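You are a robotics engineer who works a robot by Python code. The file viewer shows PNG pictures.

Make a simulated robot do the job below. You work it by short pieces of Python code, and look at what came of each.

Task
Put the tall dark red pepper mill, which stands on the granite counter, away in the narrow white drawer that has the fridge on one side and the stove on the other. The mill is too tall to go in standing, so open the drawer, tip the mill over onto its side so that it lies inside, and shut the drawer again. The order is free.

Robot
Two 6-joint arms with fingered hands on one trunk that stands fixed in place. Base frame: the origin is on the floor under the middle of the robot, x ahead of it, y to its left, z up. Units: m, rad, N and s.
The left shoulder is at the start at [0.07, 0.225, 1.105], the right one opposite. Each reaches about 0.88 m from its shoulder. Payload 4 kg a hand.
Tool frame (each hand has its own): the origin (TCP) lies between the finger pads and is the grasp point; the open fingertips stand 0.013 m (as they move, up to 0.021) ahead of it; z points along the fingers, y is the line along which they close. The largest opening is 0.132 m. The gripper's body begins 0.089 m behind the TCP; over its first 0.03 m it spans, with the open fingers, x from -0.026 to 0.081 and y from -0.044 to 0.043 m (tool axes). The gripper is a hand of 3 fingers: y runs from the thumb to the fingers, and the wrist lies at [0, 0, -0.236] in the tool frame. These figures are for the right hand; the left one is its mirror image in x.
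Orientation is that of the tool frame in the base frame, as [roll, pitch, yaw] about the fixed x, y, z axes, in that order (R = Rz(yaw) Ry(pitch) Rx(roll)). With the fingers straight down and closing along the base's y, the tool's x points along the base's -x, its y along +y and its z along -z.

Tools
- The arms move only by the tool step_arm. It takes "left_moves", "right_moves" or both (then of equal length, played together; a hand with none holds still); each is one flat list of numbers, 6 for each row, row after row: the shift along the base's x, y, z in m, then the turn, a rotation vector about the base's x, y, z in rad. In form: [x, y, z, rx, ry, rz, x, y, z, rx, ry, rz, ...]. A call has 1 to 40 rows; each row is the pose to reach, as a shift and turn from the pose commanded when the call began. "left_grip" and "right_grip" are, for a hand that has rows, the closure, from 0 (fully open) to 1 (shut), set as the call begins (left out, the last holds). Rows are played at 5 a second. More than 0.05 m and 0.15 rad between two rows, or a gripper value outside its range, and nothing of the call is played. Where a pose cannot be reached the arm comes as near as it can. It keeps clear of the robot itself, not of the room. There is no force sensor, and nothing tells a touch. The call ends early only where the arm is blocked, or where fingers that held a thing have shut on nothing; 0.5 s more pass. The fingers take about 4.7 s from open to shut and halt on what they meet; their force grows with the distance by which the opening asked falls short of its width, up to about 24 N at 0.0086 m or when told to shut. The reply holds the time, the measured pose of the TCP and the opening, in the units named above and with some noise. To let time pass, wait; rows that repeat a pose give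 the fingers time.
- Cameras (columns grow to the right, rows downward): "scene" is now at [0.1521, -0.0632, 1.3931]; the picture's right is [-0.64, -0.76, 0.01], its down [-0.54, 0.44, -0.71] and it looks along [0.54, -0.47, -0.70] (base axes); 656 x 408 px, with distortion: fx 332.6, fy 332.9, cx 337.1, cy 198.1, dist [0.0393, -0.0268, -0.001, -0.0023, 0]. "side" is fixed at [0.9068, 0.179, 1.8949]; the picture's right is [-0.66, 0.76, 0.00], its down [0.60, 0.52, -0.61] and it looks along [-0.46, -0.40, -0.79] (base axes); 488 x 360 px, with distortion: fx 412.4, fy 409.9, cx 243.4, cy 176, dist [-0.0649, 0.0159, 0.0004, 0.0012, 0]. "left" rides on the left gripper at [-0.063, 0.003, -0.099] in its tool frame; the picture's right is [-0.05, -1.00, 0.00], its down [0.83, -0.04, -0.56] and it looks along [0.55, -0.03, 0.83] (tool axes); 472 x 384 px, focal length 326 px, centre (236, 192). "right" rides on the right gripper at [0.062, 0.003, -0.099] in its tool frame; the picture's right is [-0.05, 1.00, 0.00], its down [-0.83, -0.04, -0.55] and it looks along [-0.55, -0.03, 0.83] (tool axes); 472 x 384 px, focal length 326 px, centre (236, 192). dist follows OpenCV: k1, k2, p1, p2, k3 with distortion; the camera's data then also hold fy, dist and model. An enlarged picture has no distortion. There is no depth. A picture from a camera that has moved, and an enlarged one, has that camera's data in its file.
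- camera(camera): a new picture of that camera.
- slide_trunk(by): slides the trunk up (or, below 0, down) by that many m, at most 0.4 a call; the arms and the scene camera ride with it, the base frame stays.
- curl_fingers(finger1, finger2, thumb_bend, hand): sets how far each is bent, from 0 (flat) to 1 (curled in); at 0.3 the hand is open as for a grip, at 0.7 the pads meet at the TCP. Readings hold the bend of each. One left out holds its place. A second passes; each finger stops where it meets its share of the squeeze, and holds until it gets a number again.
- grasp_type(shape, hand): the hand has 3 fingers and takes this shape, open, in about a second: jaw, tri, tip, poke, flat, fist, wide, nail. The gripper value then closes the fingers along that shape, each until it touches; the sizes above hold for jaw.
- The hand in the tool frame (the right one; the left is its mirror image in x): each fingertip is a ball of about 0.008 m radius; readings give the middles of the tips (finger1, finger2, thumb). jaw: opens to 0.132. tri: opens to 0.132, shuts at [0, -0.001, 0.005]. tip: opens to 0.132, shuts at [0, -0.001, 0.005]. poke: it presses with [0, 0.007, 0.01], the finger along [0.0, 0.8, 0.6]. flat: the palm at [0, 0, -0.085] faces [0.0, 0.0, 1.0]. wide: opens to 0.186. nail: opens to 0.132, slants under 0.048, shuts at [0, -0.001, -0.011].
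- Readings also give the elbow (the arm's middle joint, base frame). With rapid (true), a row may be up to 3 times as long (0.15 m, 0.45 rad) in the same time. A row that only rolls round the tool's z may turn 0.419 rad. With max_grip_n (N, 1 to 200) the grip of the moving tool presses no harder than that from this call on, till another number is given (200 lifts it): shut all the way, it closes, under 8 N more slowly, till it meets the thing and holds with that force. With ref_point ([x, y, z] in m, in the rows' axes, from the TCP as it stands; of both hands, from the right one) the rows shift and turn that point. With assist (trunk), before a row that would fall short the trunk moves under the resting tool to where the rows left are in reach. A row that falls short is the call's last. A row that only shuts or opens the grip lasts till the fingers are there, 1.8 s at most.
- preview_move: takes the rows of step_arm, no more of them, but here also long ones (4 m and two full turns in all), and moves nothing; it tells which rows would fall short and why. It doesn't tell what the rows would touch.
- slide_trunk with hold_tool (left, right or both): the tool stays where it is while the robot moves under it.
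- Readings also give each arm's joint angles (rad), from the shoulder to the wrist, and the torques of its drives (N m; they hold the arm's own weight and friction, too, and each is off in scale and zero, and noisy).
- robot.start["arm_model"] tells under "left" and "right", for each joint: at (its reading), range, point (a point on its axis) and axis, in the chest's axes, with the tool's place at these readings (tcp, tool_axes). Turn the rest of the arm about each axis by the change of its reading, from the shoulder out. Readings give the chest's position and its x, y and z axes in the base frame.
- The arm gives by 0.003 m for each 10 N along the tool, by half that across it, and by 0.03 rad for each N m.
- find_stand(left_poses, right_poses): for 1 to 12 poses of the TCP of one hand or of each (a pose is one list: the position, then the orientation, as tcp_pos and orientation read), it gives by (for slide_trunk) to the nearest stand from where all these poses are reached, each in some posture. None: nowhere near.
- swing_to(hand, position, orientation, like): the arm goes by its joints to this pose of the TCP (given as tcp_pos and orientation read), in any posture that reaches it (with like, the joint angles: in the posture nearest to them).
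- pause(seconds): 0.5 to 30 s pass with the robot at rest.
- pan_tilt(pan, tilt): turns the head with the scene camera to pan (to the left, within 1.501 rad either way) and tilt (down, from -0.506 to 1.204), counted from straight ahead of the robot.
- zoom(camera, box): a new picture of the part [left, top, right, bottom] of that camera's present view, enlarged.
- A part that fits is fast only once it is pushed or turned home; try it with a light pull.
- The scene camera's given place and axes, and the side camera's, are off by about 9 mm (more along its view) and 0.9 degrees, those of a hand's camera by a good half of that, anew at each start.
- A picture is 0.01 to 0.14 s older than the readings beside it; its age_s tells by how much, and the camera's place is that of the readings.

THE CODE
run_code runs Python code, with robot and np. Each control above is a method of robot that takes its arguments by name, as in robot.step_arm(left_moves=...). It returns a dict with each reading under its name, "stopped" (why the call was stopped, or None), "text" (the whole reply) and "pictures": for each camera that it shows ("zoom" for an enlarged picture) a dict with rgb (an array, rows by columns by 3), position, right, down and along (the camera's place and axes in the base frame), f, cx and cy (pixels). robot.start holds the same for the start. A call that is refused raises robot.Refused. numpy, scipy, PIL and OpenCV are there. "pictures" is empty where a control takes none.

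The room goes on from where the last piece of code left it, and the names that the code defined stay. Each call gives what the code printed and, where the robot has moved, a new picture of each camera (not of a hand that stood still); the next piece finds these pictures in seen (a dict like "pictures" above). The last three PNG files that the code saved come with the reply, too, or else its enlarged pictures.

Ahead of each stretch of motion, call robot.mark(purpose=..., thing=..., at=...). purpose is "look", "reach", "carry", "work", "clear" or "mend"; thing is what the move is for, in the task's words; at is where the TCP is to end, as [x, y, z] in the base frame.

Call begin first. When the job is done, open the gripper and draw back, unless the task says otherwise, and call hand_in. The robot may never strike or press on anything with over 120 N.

Request:
begin()

```text
The code runs in /workdir/runs/start0.
time_s: 0.0
left_tcp_pos: [0.5482, 0.2245, 1.2058]
left_orientation: [3.142, -0.001, 3.141]
left_width: 0.1322
left_shape: jaw
left_bend: [0.3, 0.3, 0.3]
left_fingertips: [[-0.0122, 0.0742, 0.0047], [0.0113, 0.0739, 0.0051], [0.0009, -0.0752, 0.0039]]
left_joint angles: [2.803, 0.0, 0.0, 1.157, 0.0, -1.628, 1.571]
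left_joint torques: [11.94, -0.13, 0.17, -6.23, -0.02, 0.04, -0.04]
left_elbow: [0.2076, 0.2235, 1.3979]
right_tcp_pos: [0.6686, -0.2256, 1.1167]
right_orientation: [-3.141, 0.0, 3.141]
right_width: 0.1318
right_shape: jaw
right_bend: [0.3, 0.3, 0.3]
right_fingertips: [[0.0121, 0.074, 0.0058], [-0.0122, 0.0735, 0.0047], [0.0002, -0.0741, 0.0037]]
right_joint angles: [2.302, 0.0, 0.0, 0.613, 0.0, -1.672, -1.571]
right_joint torques: [17.94, 0.09, 0.11, -4.35, 0.08, -0.18, -0.03]
right_elbow: [0.3321, -0.2245, 1.298]
trunk travel left (down, up): [-0.638, 0.202]
chest position: [0.0208, 0.0003, 1.1042]
chest axes: [[0.9998, 0.0, -0.0192], [0.0, 1.0, 0.0], [0.0192, 0.0, 0.9998]]
head pan, tilt: [-0.7, 0.761]
at 0 s; pictures: scene, right, left, side
```

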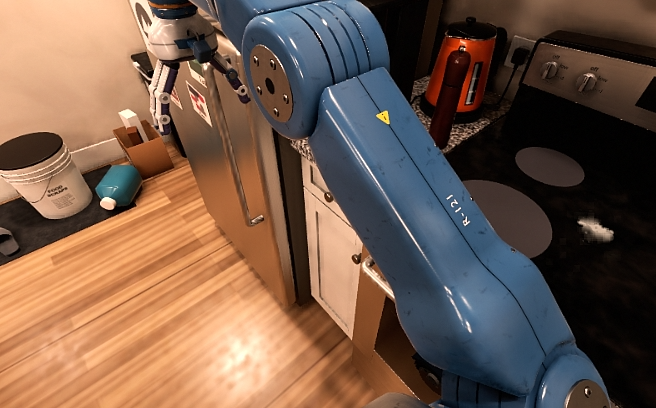

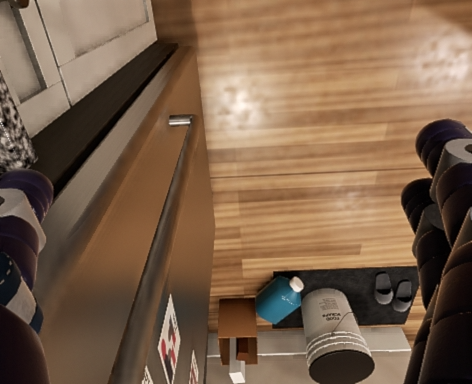

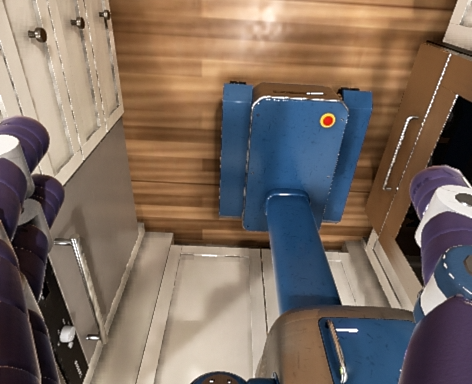

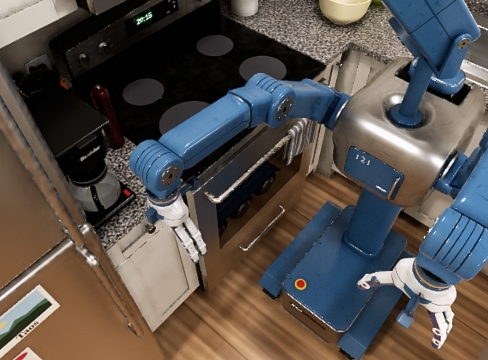

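```python
import json
s=robot.start
for k,v in s.items():
    if k not in('pictures','text'): print(k,v)
for k,p in s['pictures'].items():
    print(k,{a:b for a,b in p.items() if a!='rgb'})
from PIL import Image
def save(p,name,scale=1):
    im=Image.fromarray(p['rgb'] if isinstance(p,dict) else p)
    if scale!=1: im=im.resize((int(im.width*scale),int(im.height*scale)),Image.LANCZOS)
    im.save(name)
save(s['pictures']['scene'],'a.png',2)
save(s['pictures']['side'],'b.png',2.5)
```

```text
stopped None
time_s 0.0
left_tcp_pos [0.5482, 0.2245, 1.2058]
left_orientation [3.142, -0.001, 3.141]
left_width 0.1322
left_shape jaw
left_bend [0.3, 0.3, 0.3]
left_fingertips [[-0.0122, 0.0742, 0.0047], [0.0113, 0.0739, 0.0051], [0.0009, -0.0752, 0.0039]]
left_joint angles [2.803, 0.0, 0.0, 1.157, 0.0, -1.628, 1.571]
left_joint torques [11.94, -0.13, 0.17, -6.23, -0.02, 0.04, -0.04]
left_elbow [0.2076, 0.2235, 1.3979]
right_tcp_pos [0.6686, -0.2256, 1.1167]
right_orientation [-3.141, 0.0, 3.141]
right_width 0.1318
right_shape jaw
right_bend [0.3, 0.3, 0.3]
right_fingertips [[0.0121, 0.074, 0.0058], [-0.0122, 0.0735, 0.0047], [0.0002, -0.0741, 0.0037]]
right_joint angles [2.302, 0.0, 0.0, 0.613, 0.0, -1.672, -1.571]
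right_joint torques [17.94, 0.09, 0.11, -4.35, 0.08, -0.18, -0.03]
right_elbow [0.3321, -0.2245, 1.298]
trunk travel left (down, up) [-0.638, 0.202]
chest position [0.0208, 0.0003, 1.1042]
chest axes [[0.9998, 0.0, -0.0192], [0.0, 1.0, 0.0], [0.0192, 0.0, 0.9998]]
head pan, tilt [-0.7, 0.761]
arm_model {'left': {'at': [2.80265, 0.00017, 0.0, 1.15698, 0.0, -1.62804, 1.5708], 'range': [[-1.15192, 2.96706], [-0.40143, 2.56563], [0.0, 0.0], [0.03491, 2.51327], [-2.86234, 2.86234], [-2.00713, 2.00713], [-3.00197, 3.00197]], 'point': [[0.0488, 0.155, 0.0014], [0.0488, 0.225, 0.0014], [0.0792, 0.225, 0.0932], [0.1787, 0.225, 0.2981], [0.277, 0.225, 0.3375], [0.4919, 0.225, 0.3578], [0.4939, 0.225, 0.3029]], 'axis': [[0.0, -1.0, 0.0], [-0.9493, 0.0, 0.3144], [0.0, 0.0, 0.0], [0.0, 1.0, -0.0001], [-0.9956, 0.0, -0.0939], [0.0, -1.0, 0.0], [-0.0368, 0.0, 0.9993]], 'slides': [False, False, False, False, False, False, False], 'tcp': [0.5006, 0.225, 0.1216], 'tool_axes': [[-0.9993, 0.0, -0.0368], [0.0, 1.0, 0.0], [0.0368, 0.0, -0.9993]]}, 'right': {'at': [2.30279, 0.00017, 0.0, 0.61296, 0.0, -1.67115, -1.57115], 'range': [[-1.15192, 2.96706], [-0.40143, 2.56563], [0.0, 0.0], [0.03491, 2.51327], [-2.86234, 2.86234], [-2.00713, 2.00713], [-3.00197, 3.00197]], 'point': [[0.0488, -0.155, 0.0014], [0.0488, -0.225, 0.0014], [0.1195, -0.225, 0.0674], [0.305, -0.225, 0.1996], [0.4015, -0.2251, 0.2433], [0.6153, -0.2251, 0.273], [0.6174, -0.2251, 0.2181]], 'axis': [[0.0, -1.0, 0.0], [0.6825, 0.0, -0.7309], [0.0, 0.0, 0.0], [0.0001, 1.0, 0.0001], [0.9905, -0.0001, 0.1378], [-0.0001, -1.0, -0.0001], [0.0378, 0.0001, -0.9993]], 'slides': [False, False, False, False, False, False, False], 'tcp': [0.6243, -0.2251, 0.0368], 'tool_axes': [[-0.9993, -0.0002, -0.0378], [-0.0002, 1.0, 0.0001], [0.0378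, 0.0001, -0.9993]]}}
scene {'position': array([ 0.1521, -0.0632,  1.3931]), 'right': array([-0.6447, -0.7644,  0.0124]), 'down': array([-0.5408,  0.4445, -0.7141]), 'along': array([ 0.5403, -0.467 , -0.6999]), 'f': 332.6, 'cx': 337.1, 'cy': 198.1, 'fy': 332.9, 'dist': array([ 0.0393, -0.0268, -0.001 , -0.0023,  0.    ]), 'model': 'radial', 'age_s': 0.132}
right {'position': array([ 0.6061, -0.2221,  1.2147]), 'right': array([ 0.0524,  0.9987, -0.0012]), 'down': array([ 0.8312, -0.0429,  0.5543]), 'along': array([ 0.5535, -0.03  , -0.8323]), 'f': 326.4, 'cx': 236.0, 'cy': 192.0, 'age_s': 0.12}
left {'position': array([0.6094, 0.228 , 1.3054]), 'right': array([ 5.100e-02, -9.987e-01,  2.000e-04]), 'down': array([-0.8292, -0.0424,  0.5573]), 'along': array([-0.5565, -0.0286, -0.8304]), 'f': 326.4, 'cx': 236.0, 'cy': 192.0, 'age_s': 0.131}
side {'position': array([0.9068, 0.179 , 1.8949]), 'right': array([-0.6556,  0.7551,  0.    ]), 'down': array([ 0.5966,  0.518 , -0.613 ]), 'along': array([-0.4629, -0.4019, -0.7901]), 'f': 412.4, 'cx': 243.4, 'cy': 176.0, 'fy': 409.9, 'dist': array([-0.0649,  0.0159,  0.0004,  0.0012,  0.    ]), 'model': 'radial', 'age_s': 0.11}
at 0 s; pictures: a.png, b.png
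```

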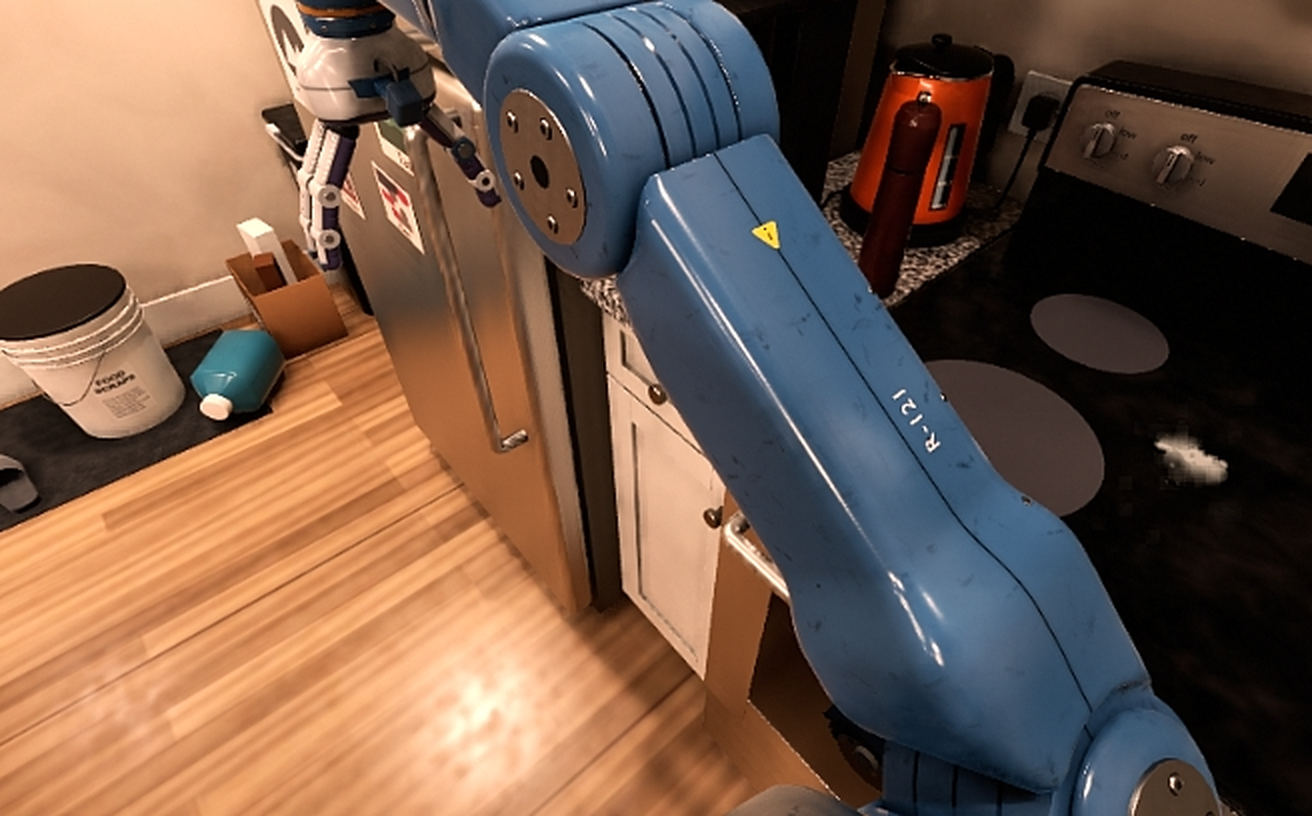

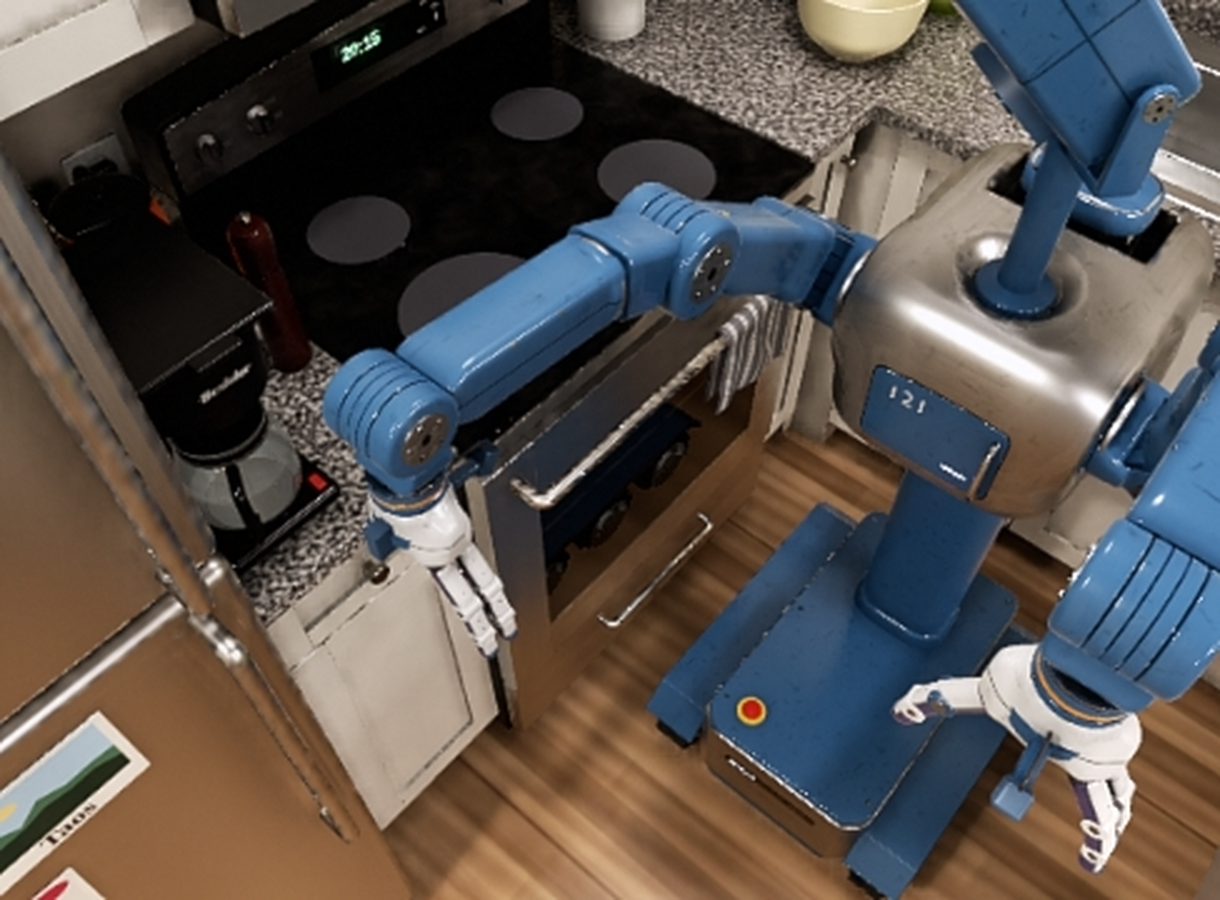

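```python
z1=robot.zoom(camera='scene',box=[390,0,530,170])['pictures']['zoom']
z2=robot.zoom(camera='scene',box=[270,120,400,350])['pictures']['zoom']
z3=robot.zoom(camera='side',box=[10,60,170,220])['pictures']['zoom']
for z in(z1,z2,z3): print(z['rgb'].shape,{a:b for a,b in z.items() if a!='rgb'})
def gam(p,g=0.6):
    a=p['rgb'] if isinstance(p,dict) else p
    return (255*(a/255.)**g).astype(np.uint8)
save(gam(z1),'a.png',1.5);save(gam(z2,0.8),'b.png',1.5);save(gam(z3),'c.png',1.5)
```

```text
(412, 656, 3) {'position': array([ 0.1521, -0.0632,  1.3931]), 'right': array([-0.6447, -0.7644,  0.0124]), 'down': array([-0.5408,  0.4445, -0.7141]), 'along': array([ 0.5403, -0.467 , -0.6999]), 'f': 815.8, 'cx': 28.4, 'cy': 479.4, 'age_s': 0.132}
(412, 656, 3) {'position': array([ 0.1521, -0.0632,  1.3931]), 'right': array([-0.6447, -0.7644,  0.0124]), 'down': array([-0.5408,  0.4445, -0.7141]), 'along': array([ 0.5403, -0.467 , -0.6999]), 'f': 598.6, 'cx': 331.5, 'cy': 139.9, 'age_s': 0.132}
(360, 488, 3) {'position': array([0.9068, 0.179 , 1.8949]), 'right': array([-0.6556,  0.7551,  0.    ]), 'down': array([ 0.5966,  0.518 , -0.613 ]), 'along': array([-0.4629, -0.4019, -0.7901]), 'f': 898.5, 'cx': 570.7, 'cy': 261.1, 'age_s': 0.11}
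at 0 s; pictures: a.png, b.png, c.png
```

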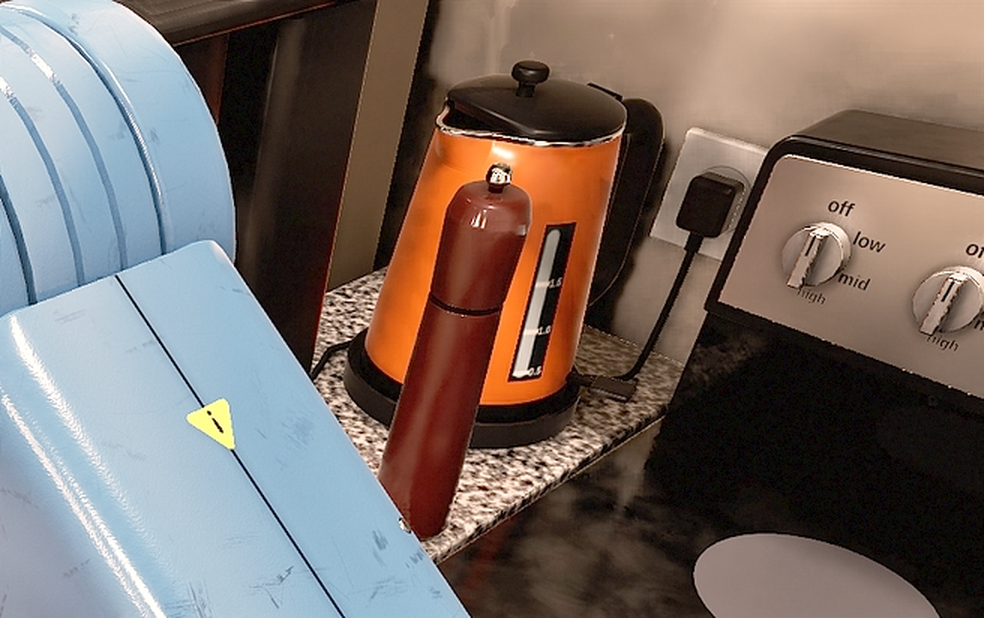

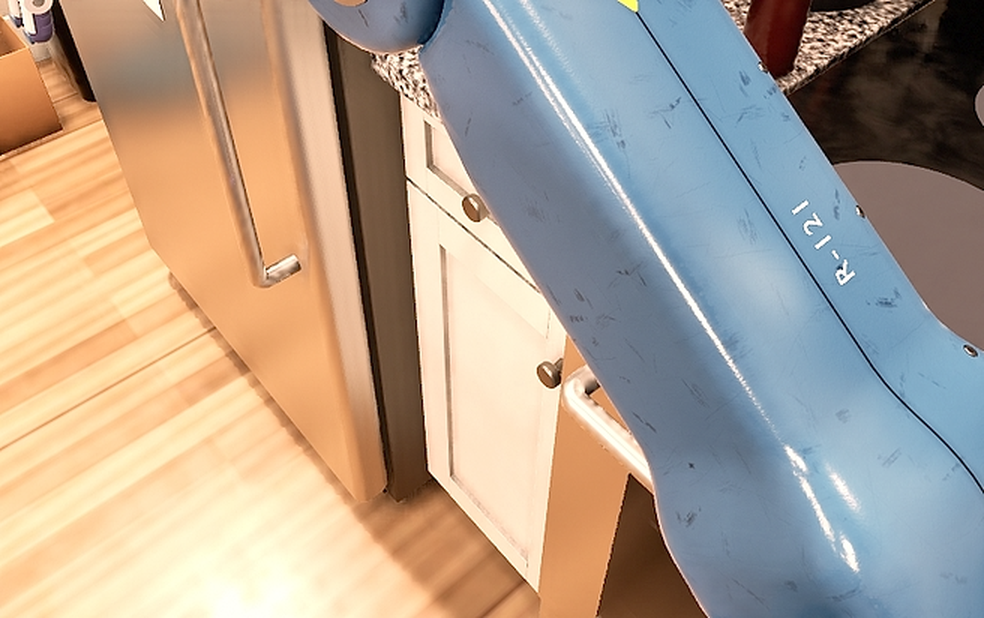

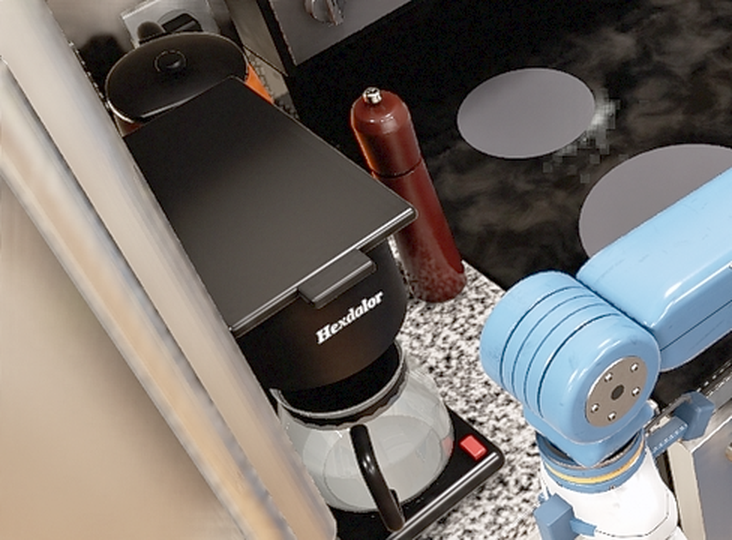

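```python
import cv2
from scipy.spatial.transform import Rotation as Rot
def camR(p): 
    return np.stack([p['right'],p['down'],p['along']],1)
def ray(p,u,v):
    fx=p['f'];fy=p.get('fy',fx)
    if 'dist' in p and p['dist'] is not None:
        K=np.array([[fx,0,p['cx']],[0,fy,p['cy']],[0,0,1]])
        x,y=cv2.undistortPoints(np.array([[[u,v]]],float),K,np.array(p['dist'],float))[0,0]
    else: x=(u-p['cx'])/fx;y=(v-p['cy'])/fy
    d=camR(p)@np.array([x,y,1]);return np.array(p['position'],float),d/np.linalg.norm(d)
def proj(p,P):
    P=np.atleast_2d(P).astype(float)
    q=(P-p['position'])@np.linalg.inv(camR(p)).T
    fx=p['f'];fy=p.get('fy',fx)
    K=np.array([[fx,0,p['cx']],[0,fy,p['cy']],[0,0,1]])
    uv,_=cv2.projectPoints(q,np.zeros(3),np.zeros(3),K,np.array(p.get('dist',np.zeros(5)),float))
    return uv[:,0]
def tri(*rs):
    A=np.zeros((3,3));b=np.zeros(3)
    for o,d in rs:
        M=np.eye(3)-np.outer(d,d);A+=M;b+=M@o
    P=np.linalg.solve(A,b)
    return P,[round(float(np.linalg.norm(np.cross(P-o,d))),4) for o,d in rs]
def hit(r,ax,val):
    o,d=r;return o+d*(val-o[ax])/d[ax]
np.set_printoptions(precision=4,suppress=True,linewidth=150)
S0=s['pictures']
print('mill top nut',tri(ray(z1,500/1.5,172/1.5),ray(z3,372/1.5,94/1.5)))
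print('kettle knob',tri(ray(z1,531/1.5,68/1.5),ray(z3,170/1.5,60/1.5)))
print('burner',tri(ray(S0['scene'],550,167),ray(S0['side'],358/2.5,229/2.5)))
print('knob',tri(ray(z2,471/1.5,208/1.5),ray(S0['side'],378/2.5,574/2.5)))
z4=robot.zoom(camera='side',box=[90,180,250,340])['pictures']['zoom']
z5=robot.zoom(camera='side',box=[110,200,190,260])['pictures']['zoom']
z6=robot.zoom(camera='right',box=[0,0,236,192])['pictures']['zoom']
save(gam(z4,.8),'a.png',2);save(gam(z5,.8),'b.png',2);save(gam(z6,.8),'c.png',2)
```

```text
mill top nut (array([ 0.5073, -0.6993,  1.1521]), [0.0104, 0.0104])
kettle knob (array([ 0.5957, -0.8596,  1.1553]), [0.0115, 0.0115])
burner (array([ 0.2876, -0.8296,  0.9202]), [0.009, 0.009])
knob (array([ 0.6147, -0.4365,  0.8188]), [0.006, 0.006])
at 0 s; pictures: a.png, b.png, c.png
```

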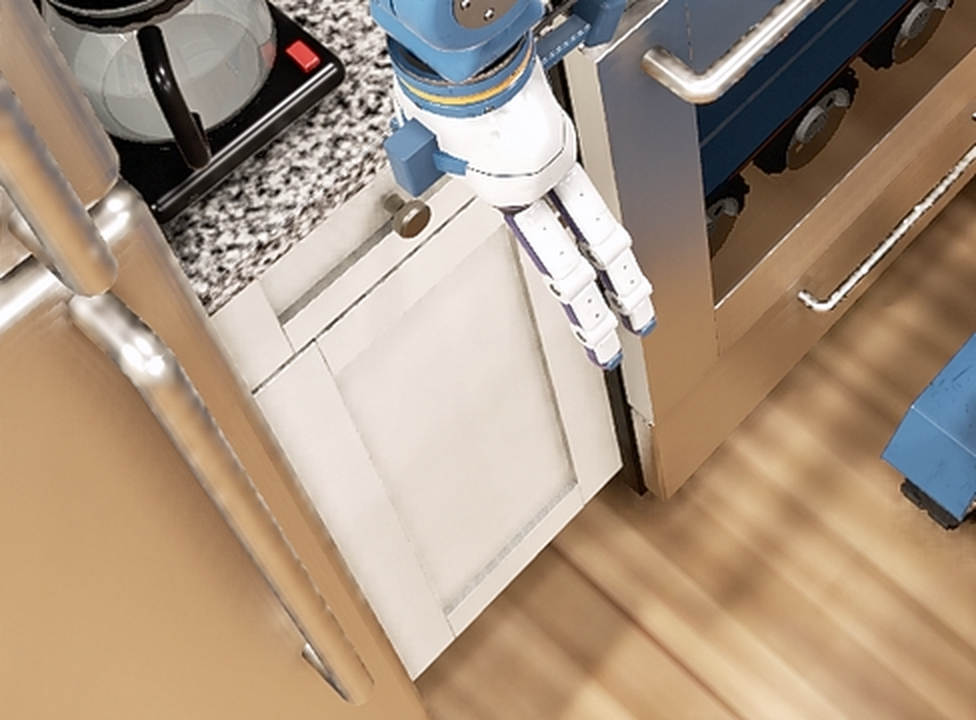

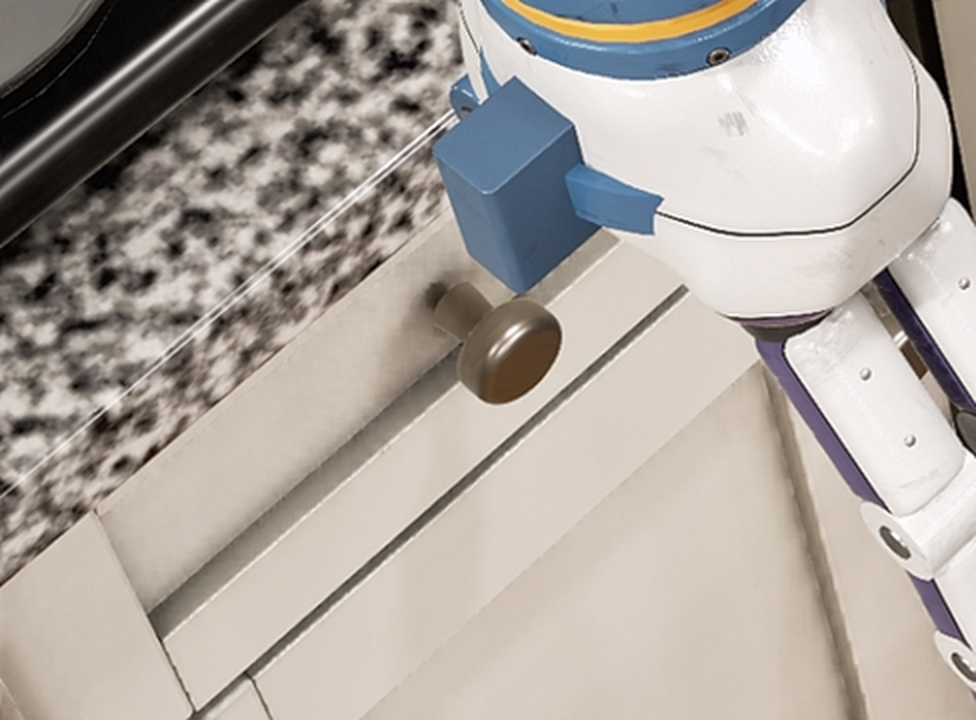

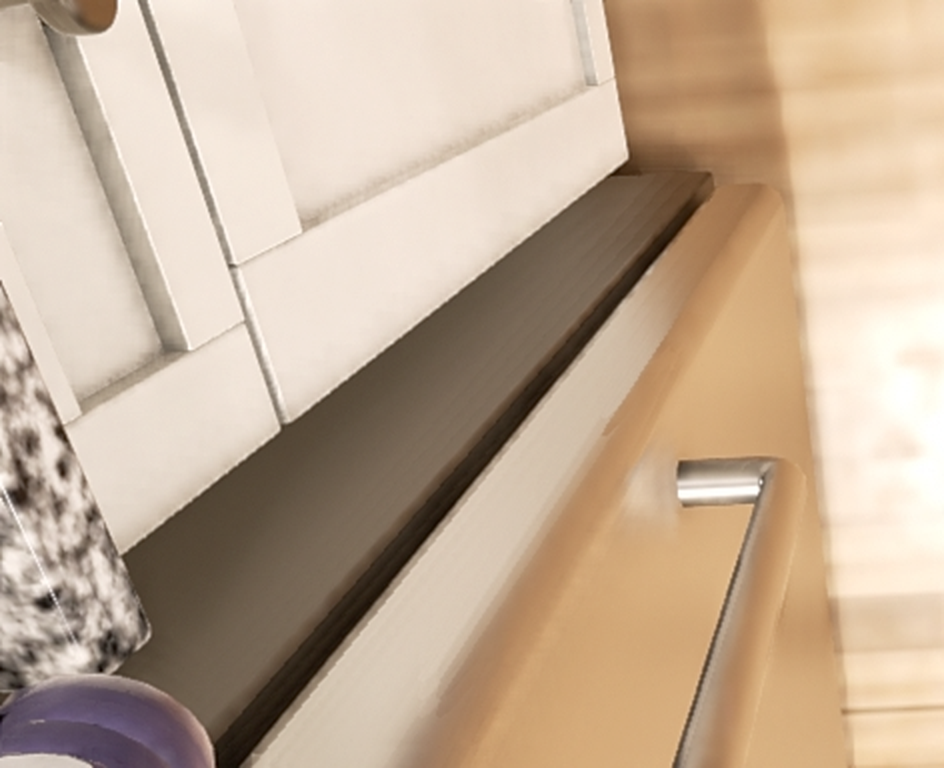

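```python
z7=robot.zoom(camera='scene',box=[280,130,380,230])['pictures']['zoom']
z8=robot.zoom(camera='scene',box=[270,230,400,360])['pictures']['zoom']
z9=robot.zoom(camera='scene',box=[135,50,265,145])['pictures']['zoom']
save(gam(z7,1.2),'a.png',2);save(gam(z8,1.2),'b.png',2);save(gam(z9,.8),'c.png',2)
```

```text
at 0 s; pictures: a.png, b.png, c.png
```

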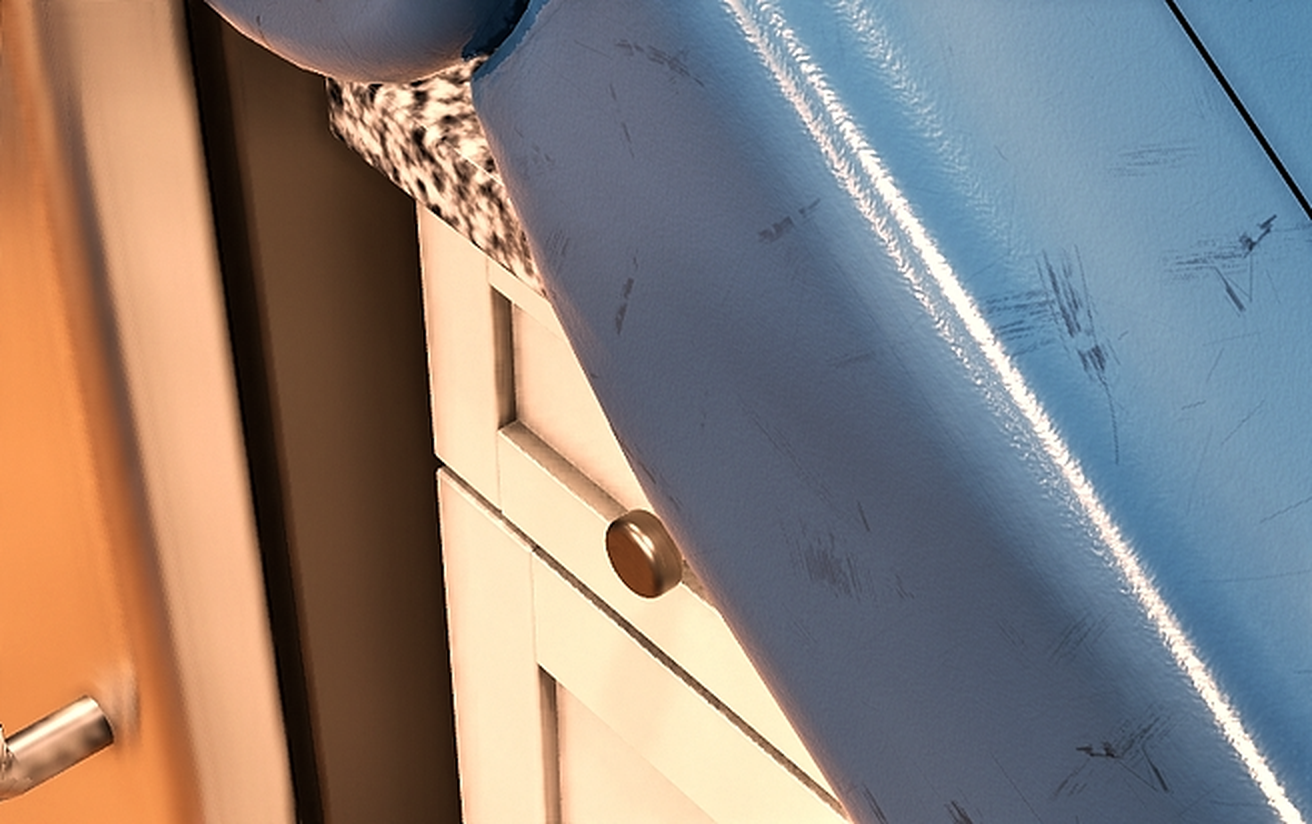

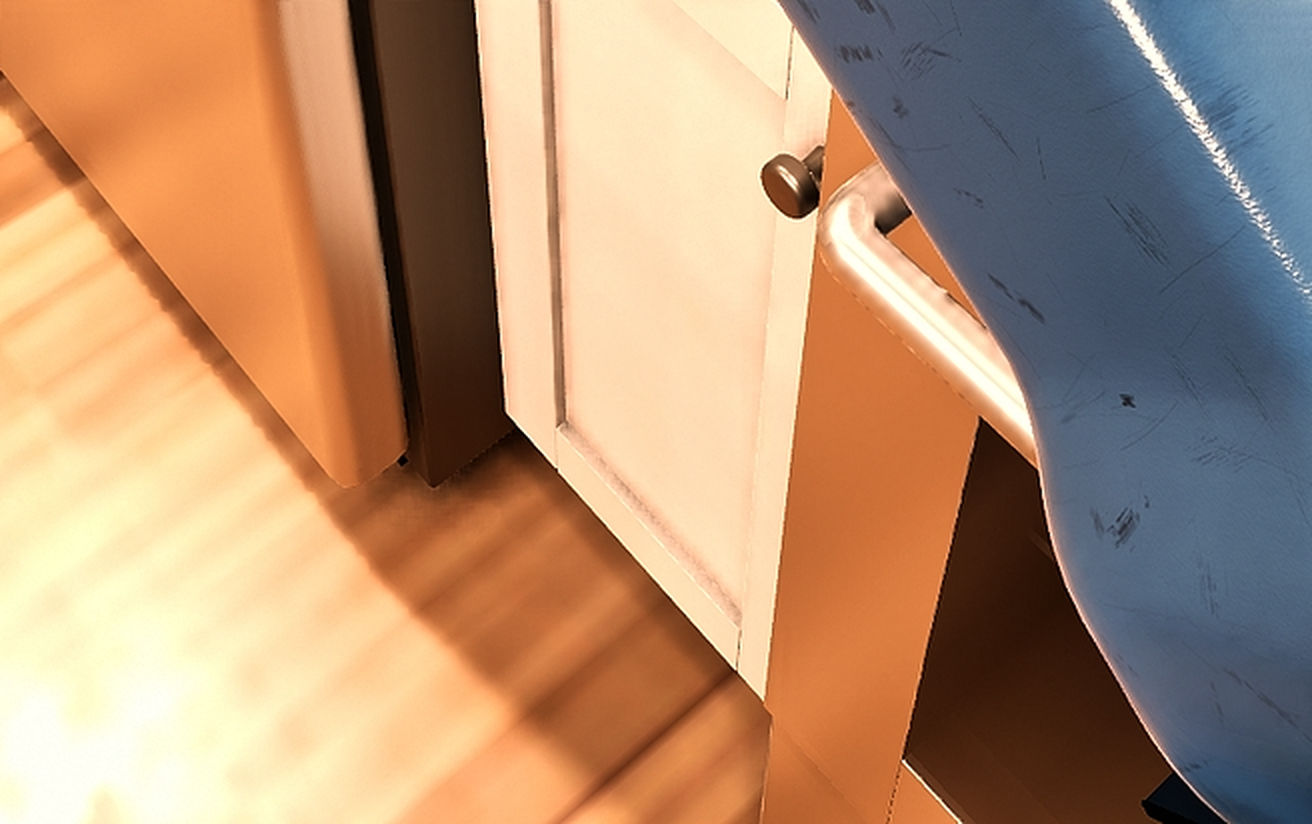

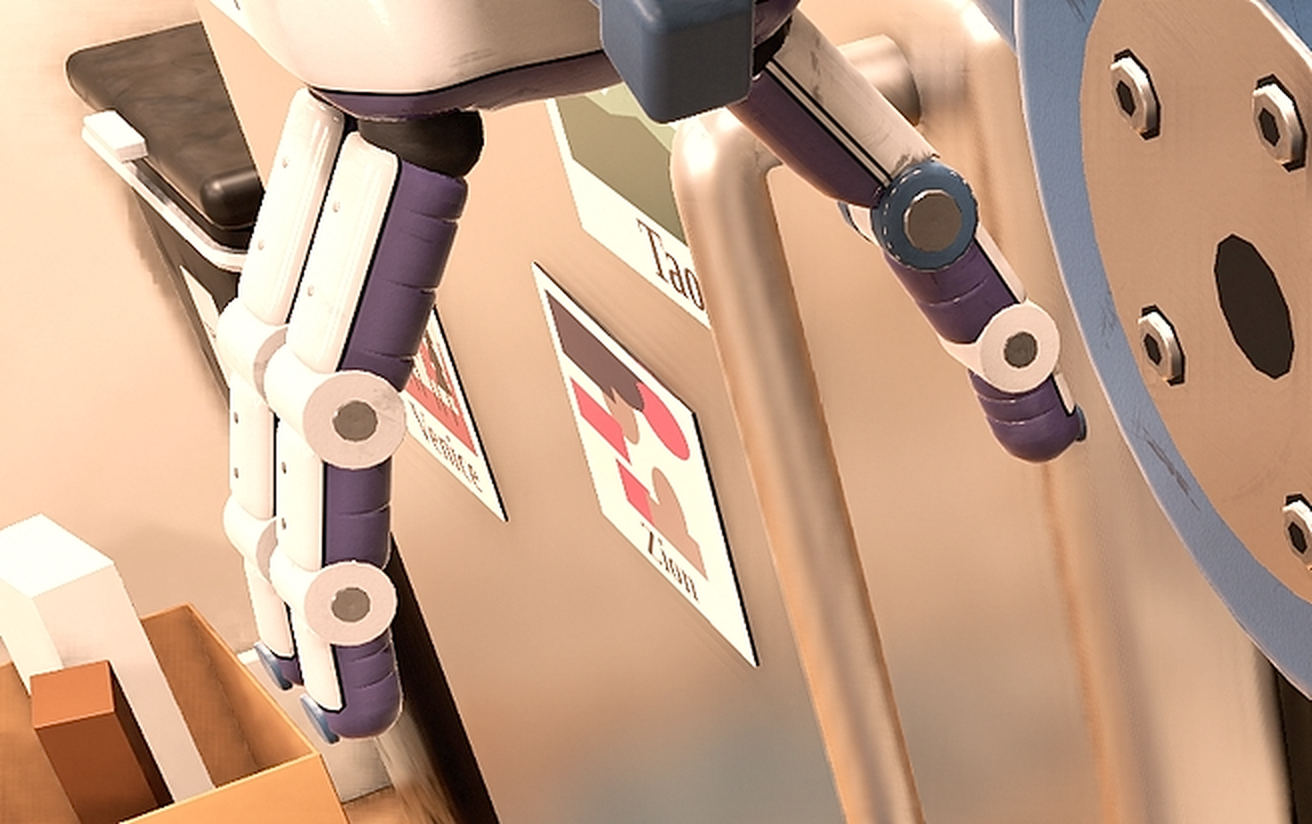

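```python
z10=robot.zoom(camera='side',box=[170,225,230,270])['pictures']['zoom']
z11=robot.zoom(camera='side',box=[345,265,470,358])['pictures']['zoom']
z12=robot.zoom(camera='side',box=[70,75,170,155])['pictures']['zoom']
save(gam(z10,1),'a.png',2);save(gam(z11,1),'b.png',2);save(gam(z12,.6),'c.png',2)
```

```text
at 0 s; pictures: a.png, b.png, c.png
```

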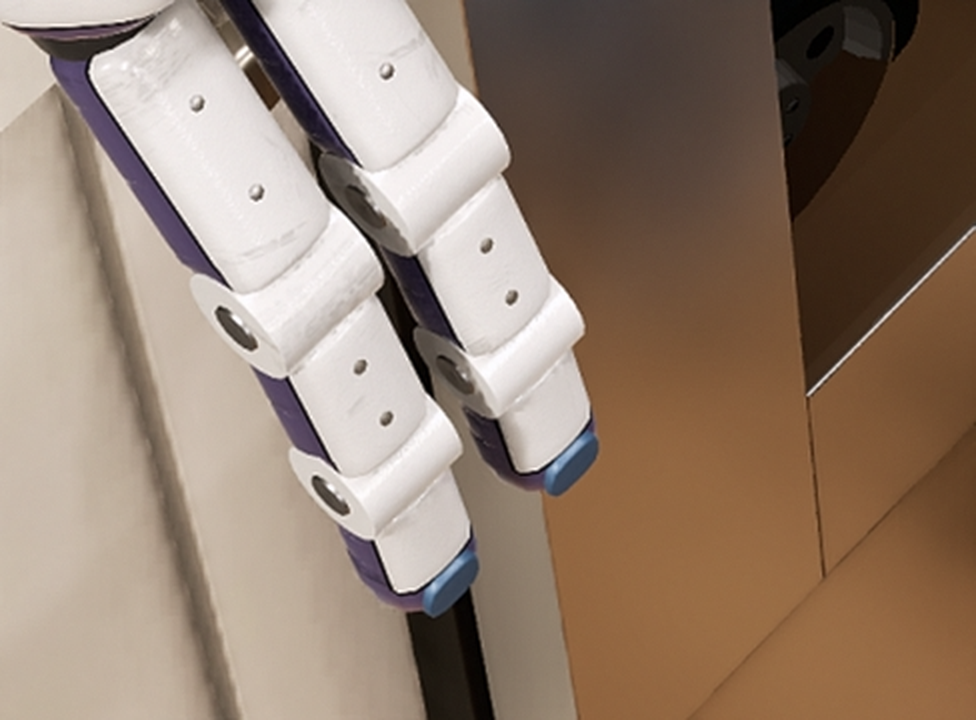

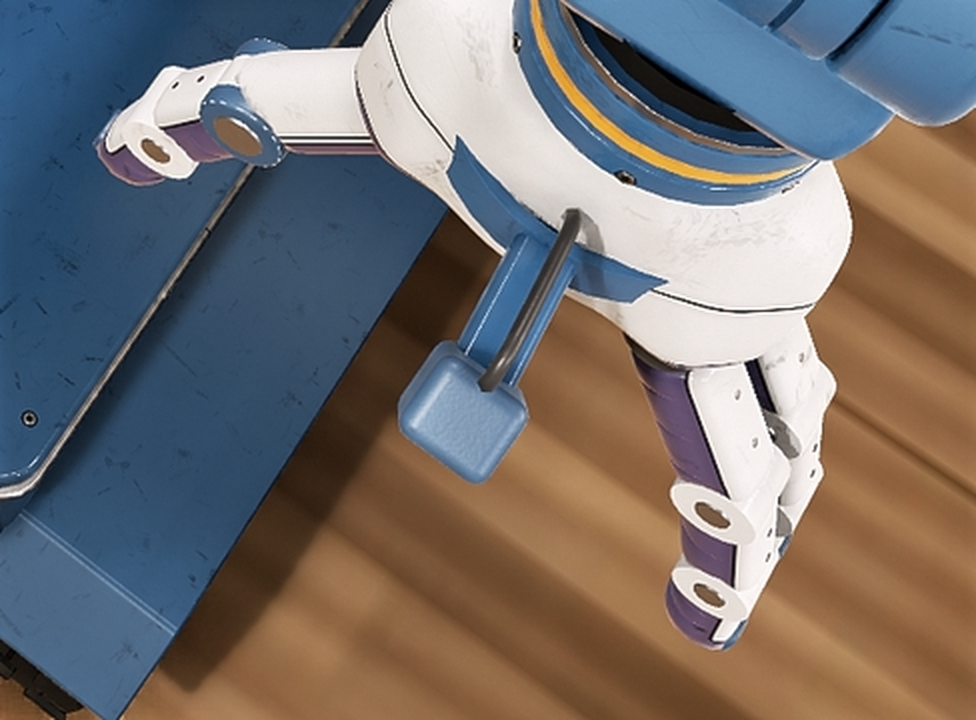

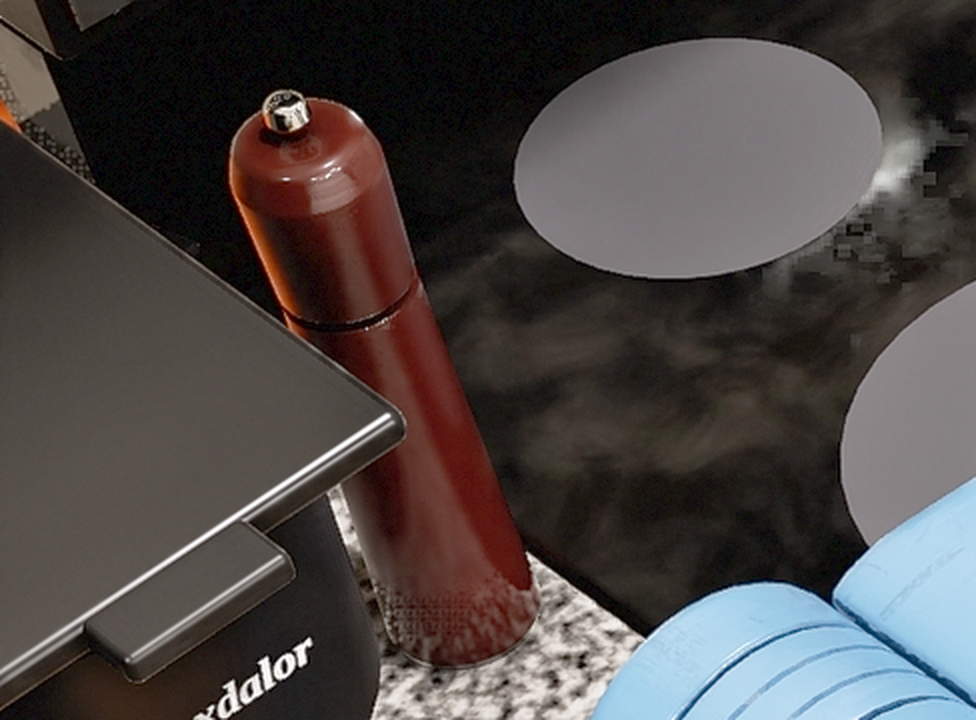

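```python
from scipy.optimize import least_squares
def toolR(r,h): return Rot.from_euler('xyz',r[h+'_orientation']).as_matrix()
def tips(r,h): return np.array(r[h+'_tcp_pos'])+np.array(r[h+'_fingertips'])@toolR(r,h).T
tr=tips(s,'right');tl=tips(s,'left')
known={'rf1':tr[0],'rf2':tr[1],'rth':tr[2],'lf1':tl[0],'lth':tl[2]}
for n,z in(('z9',z9),('z10',z10),('z11',z11)):
    print(n,{k:(proj(z,v)[0]*2).round() for k,v in known.items()})
obs=[] # cam,pic,name,u,v,sigma(px of pic)
def O(cam,p,name,u,v,sc=2,sig=1.0): obs.append((cam,p,name,(u+.5)/sc-.5,(v+.5)/sc-.5,sig))
O('scene',z9,'rf1',362,703,sig=3);O('scene',z9,'rth',1035,421,sig=3)
O('side',z10,'rf1',535,448,sig=4);O('side',z10,'rf2',415,568,sig=4)
O('side',z11,'lf1',702,618,sig=3);O('side',z11,'lth',130,155,sig=3)
O('scene',z7,'knob',632,557);O('side',z5,'knob',522,366)
O('scene',z7,'dr_in',499,431);O('side',z5,'dr_in',162,642);O('right',z6,'dr_in',190,350)
O('scene',z7,'door_j',532,552);O('side',z5,'door_j',252,678);O('right',z6,'door_j',240,265)
O('scene',z7,'door_in',538,664);O('side',z4,'door_in',333,374);O('right',z6,'door_in',302,232)
O('scene',z7,'door_c',438,472);O('right',z6,'door_c',289,423)
O('scene',z8,'door_b',507,412);O('right',z6,'door_b',627,160);O('side',z4,'door_b',414,680)
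O('scene',z8,'door_bj',557,467);O('right',z6,'door_bj',613,80);O('side',z4,'door_bj',455,637)
O('scene',z8,'door_bj2',737,672);O('side',z4,'door_bj2',584,505)
O('scene',z1,'nut',500,176,sc=1.5);O('side',z12,'nut',286,112)
O('scene',z1,'kknob',531,69,sc=1.5,sig=2);O('side',z3,'kknob',170,60,sc=1.5,sig=2)
O('scene',S0['scene'],'burner',1099,333,sc=2,sig=1);O('side',z12,'burner',698,158,sig=3)
O('scene',z7,'ctr_c',331,130,sig=2);O('right',z6,'ctr_c',150,637,sig=2)
O('scene',z8,'oven_w',904,761);O('side',z10,'oven_w',807,397)
cams=['scene','side','right']
corr={c:np.zeros(6) for c in cams+['left']}
def fix(cam,p,c=None):
    c=corr[cam] if c is None else c
    R=camR(p);u,_,vt=np.linalg.svd(R);R=u@vt
    R2=R@Rot.from_rotvec(c[3:]).as_matrix()
    q=dict(p);q['position']=np.array(p['position'])+R@c[:3]
    q['right'],q['down'],q['along']=R2.T
    return q
def BA(struct=True):
    names=sorted({o[2] for o in obs}-set(known))
    P0=np.array([tri(*[ray(o[1],o[3],o[4]) for o in obs if o[2]==n])[0] for n in names])
    def res(x):
        C={c:x[6*i:6*i+6] for i,c in enumerate(cams)}
        P=dict(zip(names,x[19:].reshape(-1,3)));P.update(known)
        r=[]
        for cam,p,n,u,v,sg in obs:
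            r+=list((proj(fix(cam,p,C[cam]),P[n])[0]-[u,v])/sg)
        for c in cams:
            k=.55 if c=='right' else 1
            r+=list(C[c]/(k*np.array([.005,.005,.008,.009,.009,.009])))
        yaw=x[18];n=np.array([-np.sin(yaw),np.cos(yaw),0]);t=np.array([np.cos(yaw),np.sin(yaw),0])
        r.append(yaw/.1)
        if struct:
            for a in['dr_in','door_in','door_c','door_b','door_bj','door_bj2']: r.append((P[a]-P['door_j'])@n/.001)
            r.append((P['door_j']-P['door_bj'])@t/.001);r.append((P['door_c']-P['door_b'])@t/.001)
            r.append((P['door_bj2']-P['door_b'])[2]/.001)
        return np.array(r)
    f=least_squares(res,np.r_[np.zeros(19),P0.ravel()],loss='soft_l1',x_scale=.01)
    for i,c in enumerate(cams): corr[c]=f.x[6*i:6*i+6];print(c,corr[c])
    print('yaw',f.x[18],'rms',np.sqrt(np.mean(f.fun**2)))
    P=dict(zip(names,f.x[19:].reshape(-1,3)))
    for k,v in P.items(): print(k,v)
    for i,o in enumerate(obs):
        if np.hypot(*f.fun[2*i:2*i+2])>2: print('res',o[0],o[2],f.fun[2*i:2*i+2])
    return P
PT=BA()
```

```text
z9 {'rf1': array([352., 651.]), 'rf2': array([303., 587.]), 'rth': array([1064.,  364.]), 'lf1': array([-6633.,  2484.]), 'lth': array([-3078.,  1481.])}
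z10 {'rf1': array([535., 420.]), 'rf2': array([402., 539.]), 'rth': array([-272., -149.]), 'lf1': array([4296., 1982.]), 'lth': array([3083.,  966.])}
z11 {'rf1': array([-1036.,  -103.]), 'rf2': array([-1097.,   -47.]), 'rth': array([-1411.,  -367.]), 'lf1': array([713., 624.]), 'lth': array([149., 151.])}
scene [ 0.0044  0.0014 -0.0315  0.0048  0.0136  0.0088]
side [-0.0017 -0.0003 -0.0071  0.0044  0.0032  0.0035]
right [0.0009 0.     0.0002 0.0095 0.0042 0.0008]
yaw -0.00317788272021677 rms 0.6349072005376452
burner [ 0.2671 -0.8552  0.9161]
ctr_c [ 0.7602 -0.4458  0.8948]
door_b [ 0.7513 -0.4716  0.1092]
door_bj [ 0.696  -0.4712  0.1128]
door_bj2 [ 0.5184 -0.4707  0.1091]
door_c [ 0.7515 -0.4714  0.7366]
door_in [ 0.695  -0.4714  0.6807]
door_j [ 0.6956 -0.4712  0.7371]
dr_in [ 0.7121 -0.4714  0.7829]
kknob [ 0.5832 -0.8804  1.163 ]
knob [ 0.6077 -0.444   0.8162]
nut [ 0.4953 -0.717   1.1567]
oven_w [ 0.3582 -0.4223  0.3609]
at 0 s; pictures: none, as the robot has not moved
```

```python
AM=s['arm_model']['right']
def fk(q,AM=AM):
    R=np.eye(3);t=np.zeros(3);pts=[]
    for i in range(7):
        a=np.array(AM['axis'][i]);p=np.array(AM['point'][i])
        pts.append(R@p+t)
        if np.linalg.norm(a)<.5: continue
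        Ri=Rot.from_rotvec(a/np.linalg.norm(a)*(q[i]-AM['at'][i])).as_matrix()
        t=R@(p-Ri@p)+t;R=R@Ri
    return R@np.array(AM['tcp'])+t,R@np.array(AM['tool_axes']).T,np.array(pts)
r=robot.camera(camera='scene')
print(r['text'])
def chk(r):
    C=np.array(r['chest axes']).T;c=np.array(r['chest position'])
    p,R,pts=fk(r['right_joint angles'])
    print('model tcp',c+C@p,'read',r['right_tcp_pos'],'rot err',Rot.from_matrix(C@R@toolR(r,'right').T).as_rotvec(),'elbow',c+C@pts[3],r['right_elbow'])
chk(s)
print(robot.preview_move(right_moves=[0,0,-0.1,0,0,0])['text'])
```

```text
taken
model tcp [ 0.6455 -0.2247  1.1285] read [0.6686, -0.2256, 1.1167] rot err [ 0.0006 -0.0169  0.0008] elbow [ 0.3297 -0.2246  1.2977] [0.3321, -0.2245, 1.298]
every row is in reach
right fingertips at the last pose, as now bent (base frame): [[0.654, -0.151, 1.011], [0.678, -0.151, 1.012], [0.666, -0.3, 1.012]]
at 0 s; pictures: scene, side
```

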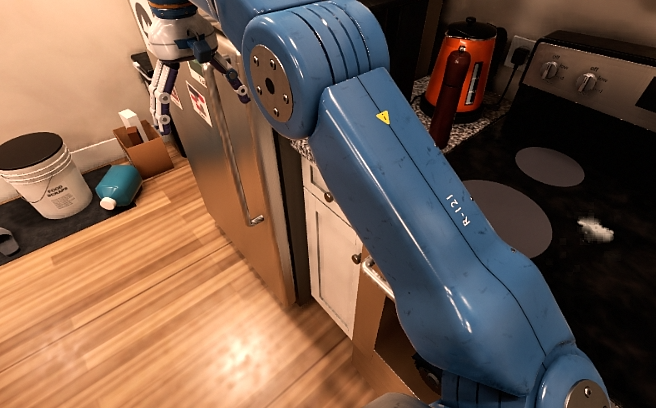

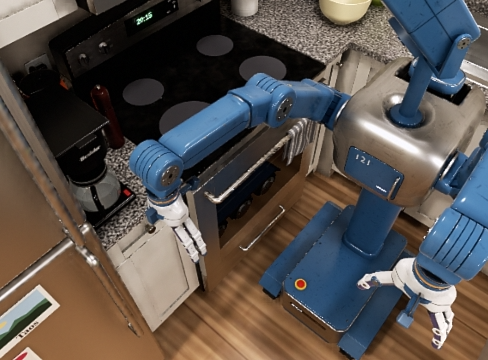

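```python
C=np.array(s['chest axes']).T;c=np.array(s['chest position'])
kn2={}
for h,names in(('right',['rf1','rf2','rth']),('left',['lf1','lf2','lth'])):
    p,R,pts=fk(s[h+'_joint angles'],s['arm_model'][h])
    T=c+(p+np.array(s[h+'_fingertips'])@R.T)@C.T
    kn2.update(dict(zip(names,T)))
for o in obs:
    if o[2] in known: print(o[0],o[2],'obs',np.round(o[3:5],1),'reading',proj(o[1],known[o[2]])[0].round(1),'model',proj(o[1],kn2[o[2]])[0].round(1),'f',o[1]['f'])
print(r.keys())
print(s['text'])
```

```text
scene rf1 obs [180.8 351.2] reading [176.  325.4] model [186.7 325.3] f 1452.8
scene rth obs [517.2 210.2] reading [531.9 182. ] model [554.3 176.2] f 1452.8
side rf1 obs [267.2 223.8] reading [267.5 209.9] model [326.8 132.7] f 3246.7
side rf2 obs [207.2 283.8] reading [201.1 269.6] model [261.4 190.5] f 3246.7
side lf1 obs [350.8 308.8] reading [356.5 311.8] model [391.7 261.9] f 1509.4
side lth obs [64.8 77.2] reading [74.4 75.6] model [107.2  31.4] f 1509.4
dict_keys(['stopped', 'text', 'taken', 'pictures'])
time_s: 0.0
left_tcp_pos: [0.5482, 0.2245, 1.2058]
left_orientation: [3.142, -0.001, 3.141]
left_width: 0.1322
left_shape: jaw
left_bend: [0.3, 0.3, 0.3]
left_fingertips: [[-0.0122, 0.0742, 0.0047], [0.0113, 0.0739, 0.0051], [0.0009, -0.0752, 0.0039]]
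left_joint angles: [2.803, 0.0, 0.0, 1.157, 0.0, -1.628, 1.571]
left_joint torques: [11.94, -0.13, 0.17, -6.23, -0.02, 0.04, -0.04]
left_elbow: [0.2076, 0.2235, 1.3979]
right_tcp_pos: [0.6686, -0.2256, 1.1167]
right_orientation: [-3.141, 0.0, 3.141]
right_width: 0.1318
right_shape: jaw
right_bend: [0.3, 0.3, 0.3]
right_fingertips: [[0.0121, 0.074, 0.0058], [-0.0122, 0.0735, 0.0047], [0.0002, -0.0741, 0.0037]]
right_joint angles: [2.302, 0.0, 0.0, 0.613, 0.0, -1.672, -1.571]
right_joint torques: [17.94, 0.09, 0.11, -4.35, 0.08, -0.18, -0.03]
right_elbow: [0.3321, -0.2245, 1.298]
trunk travel left (down, up): [-0.638, 0.202]
chest position: [0.0208, 0.0003, 1.1042]
chest axes: [[0.9998, 0.0, -0.0192], [0.0, 1.0, 0.0], [0.0192, 0.0, 0.9998]]
head pan, tilt: [-0.7, 0.761]
at 0 s; pictures: none, as the robot has not moved
```

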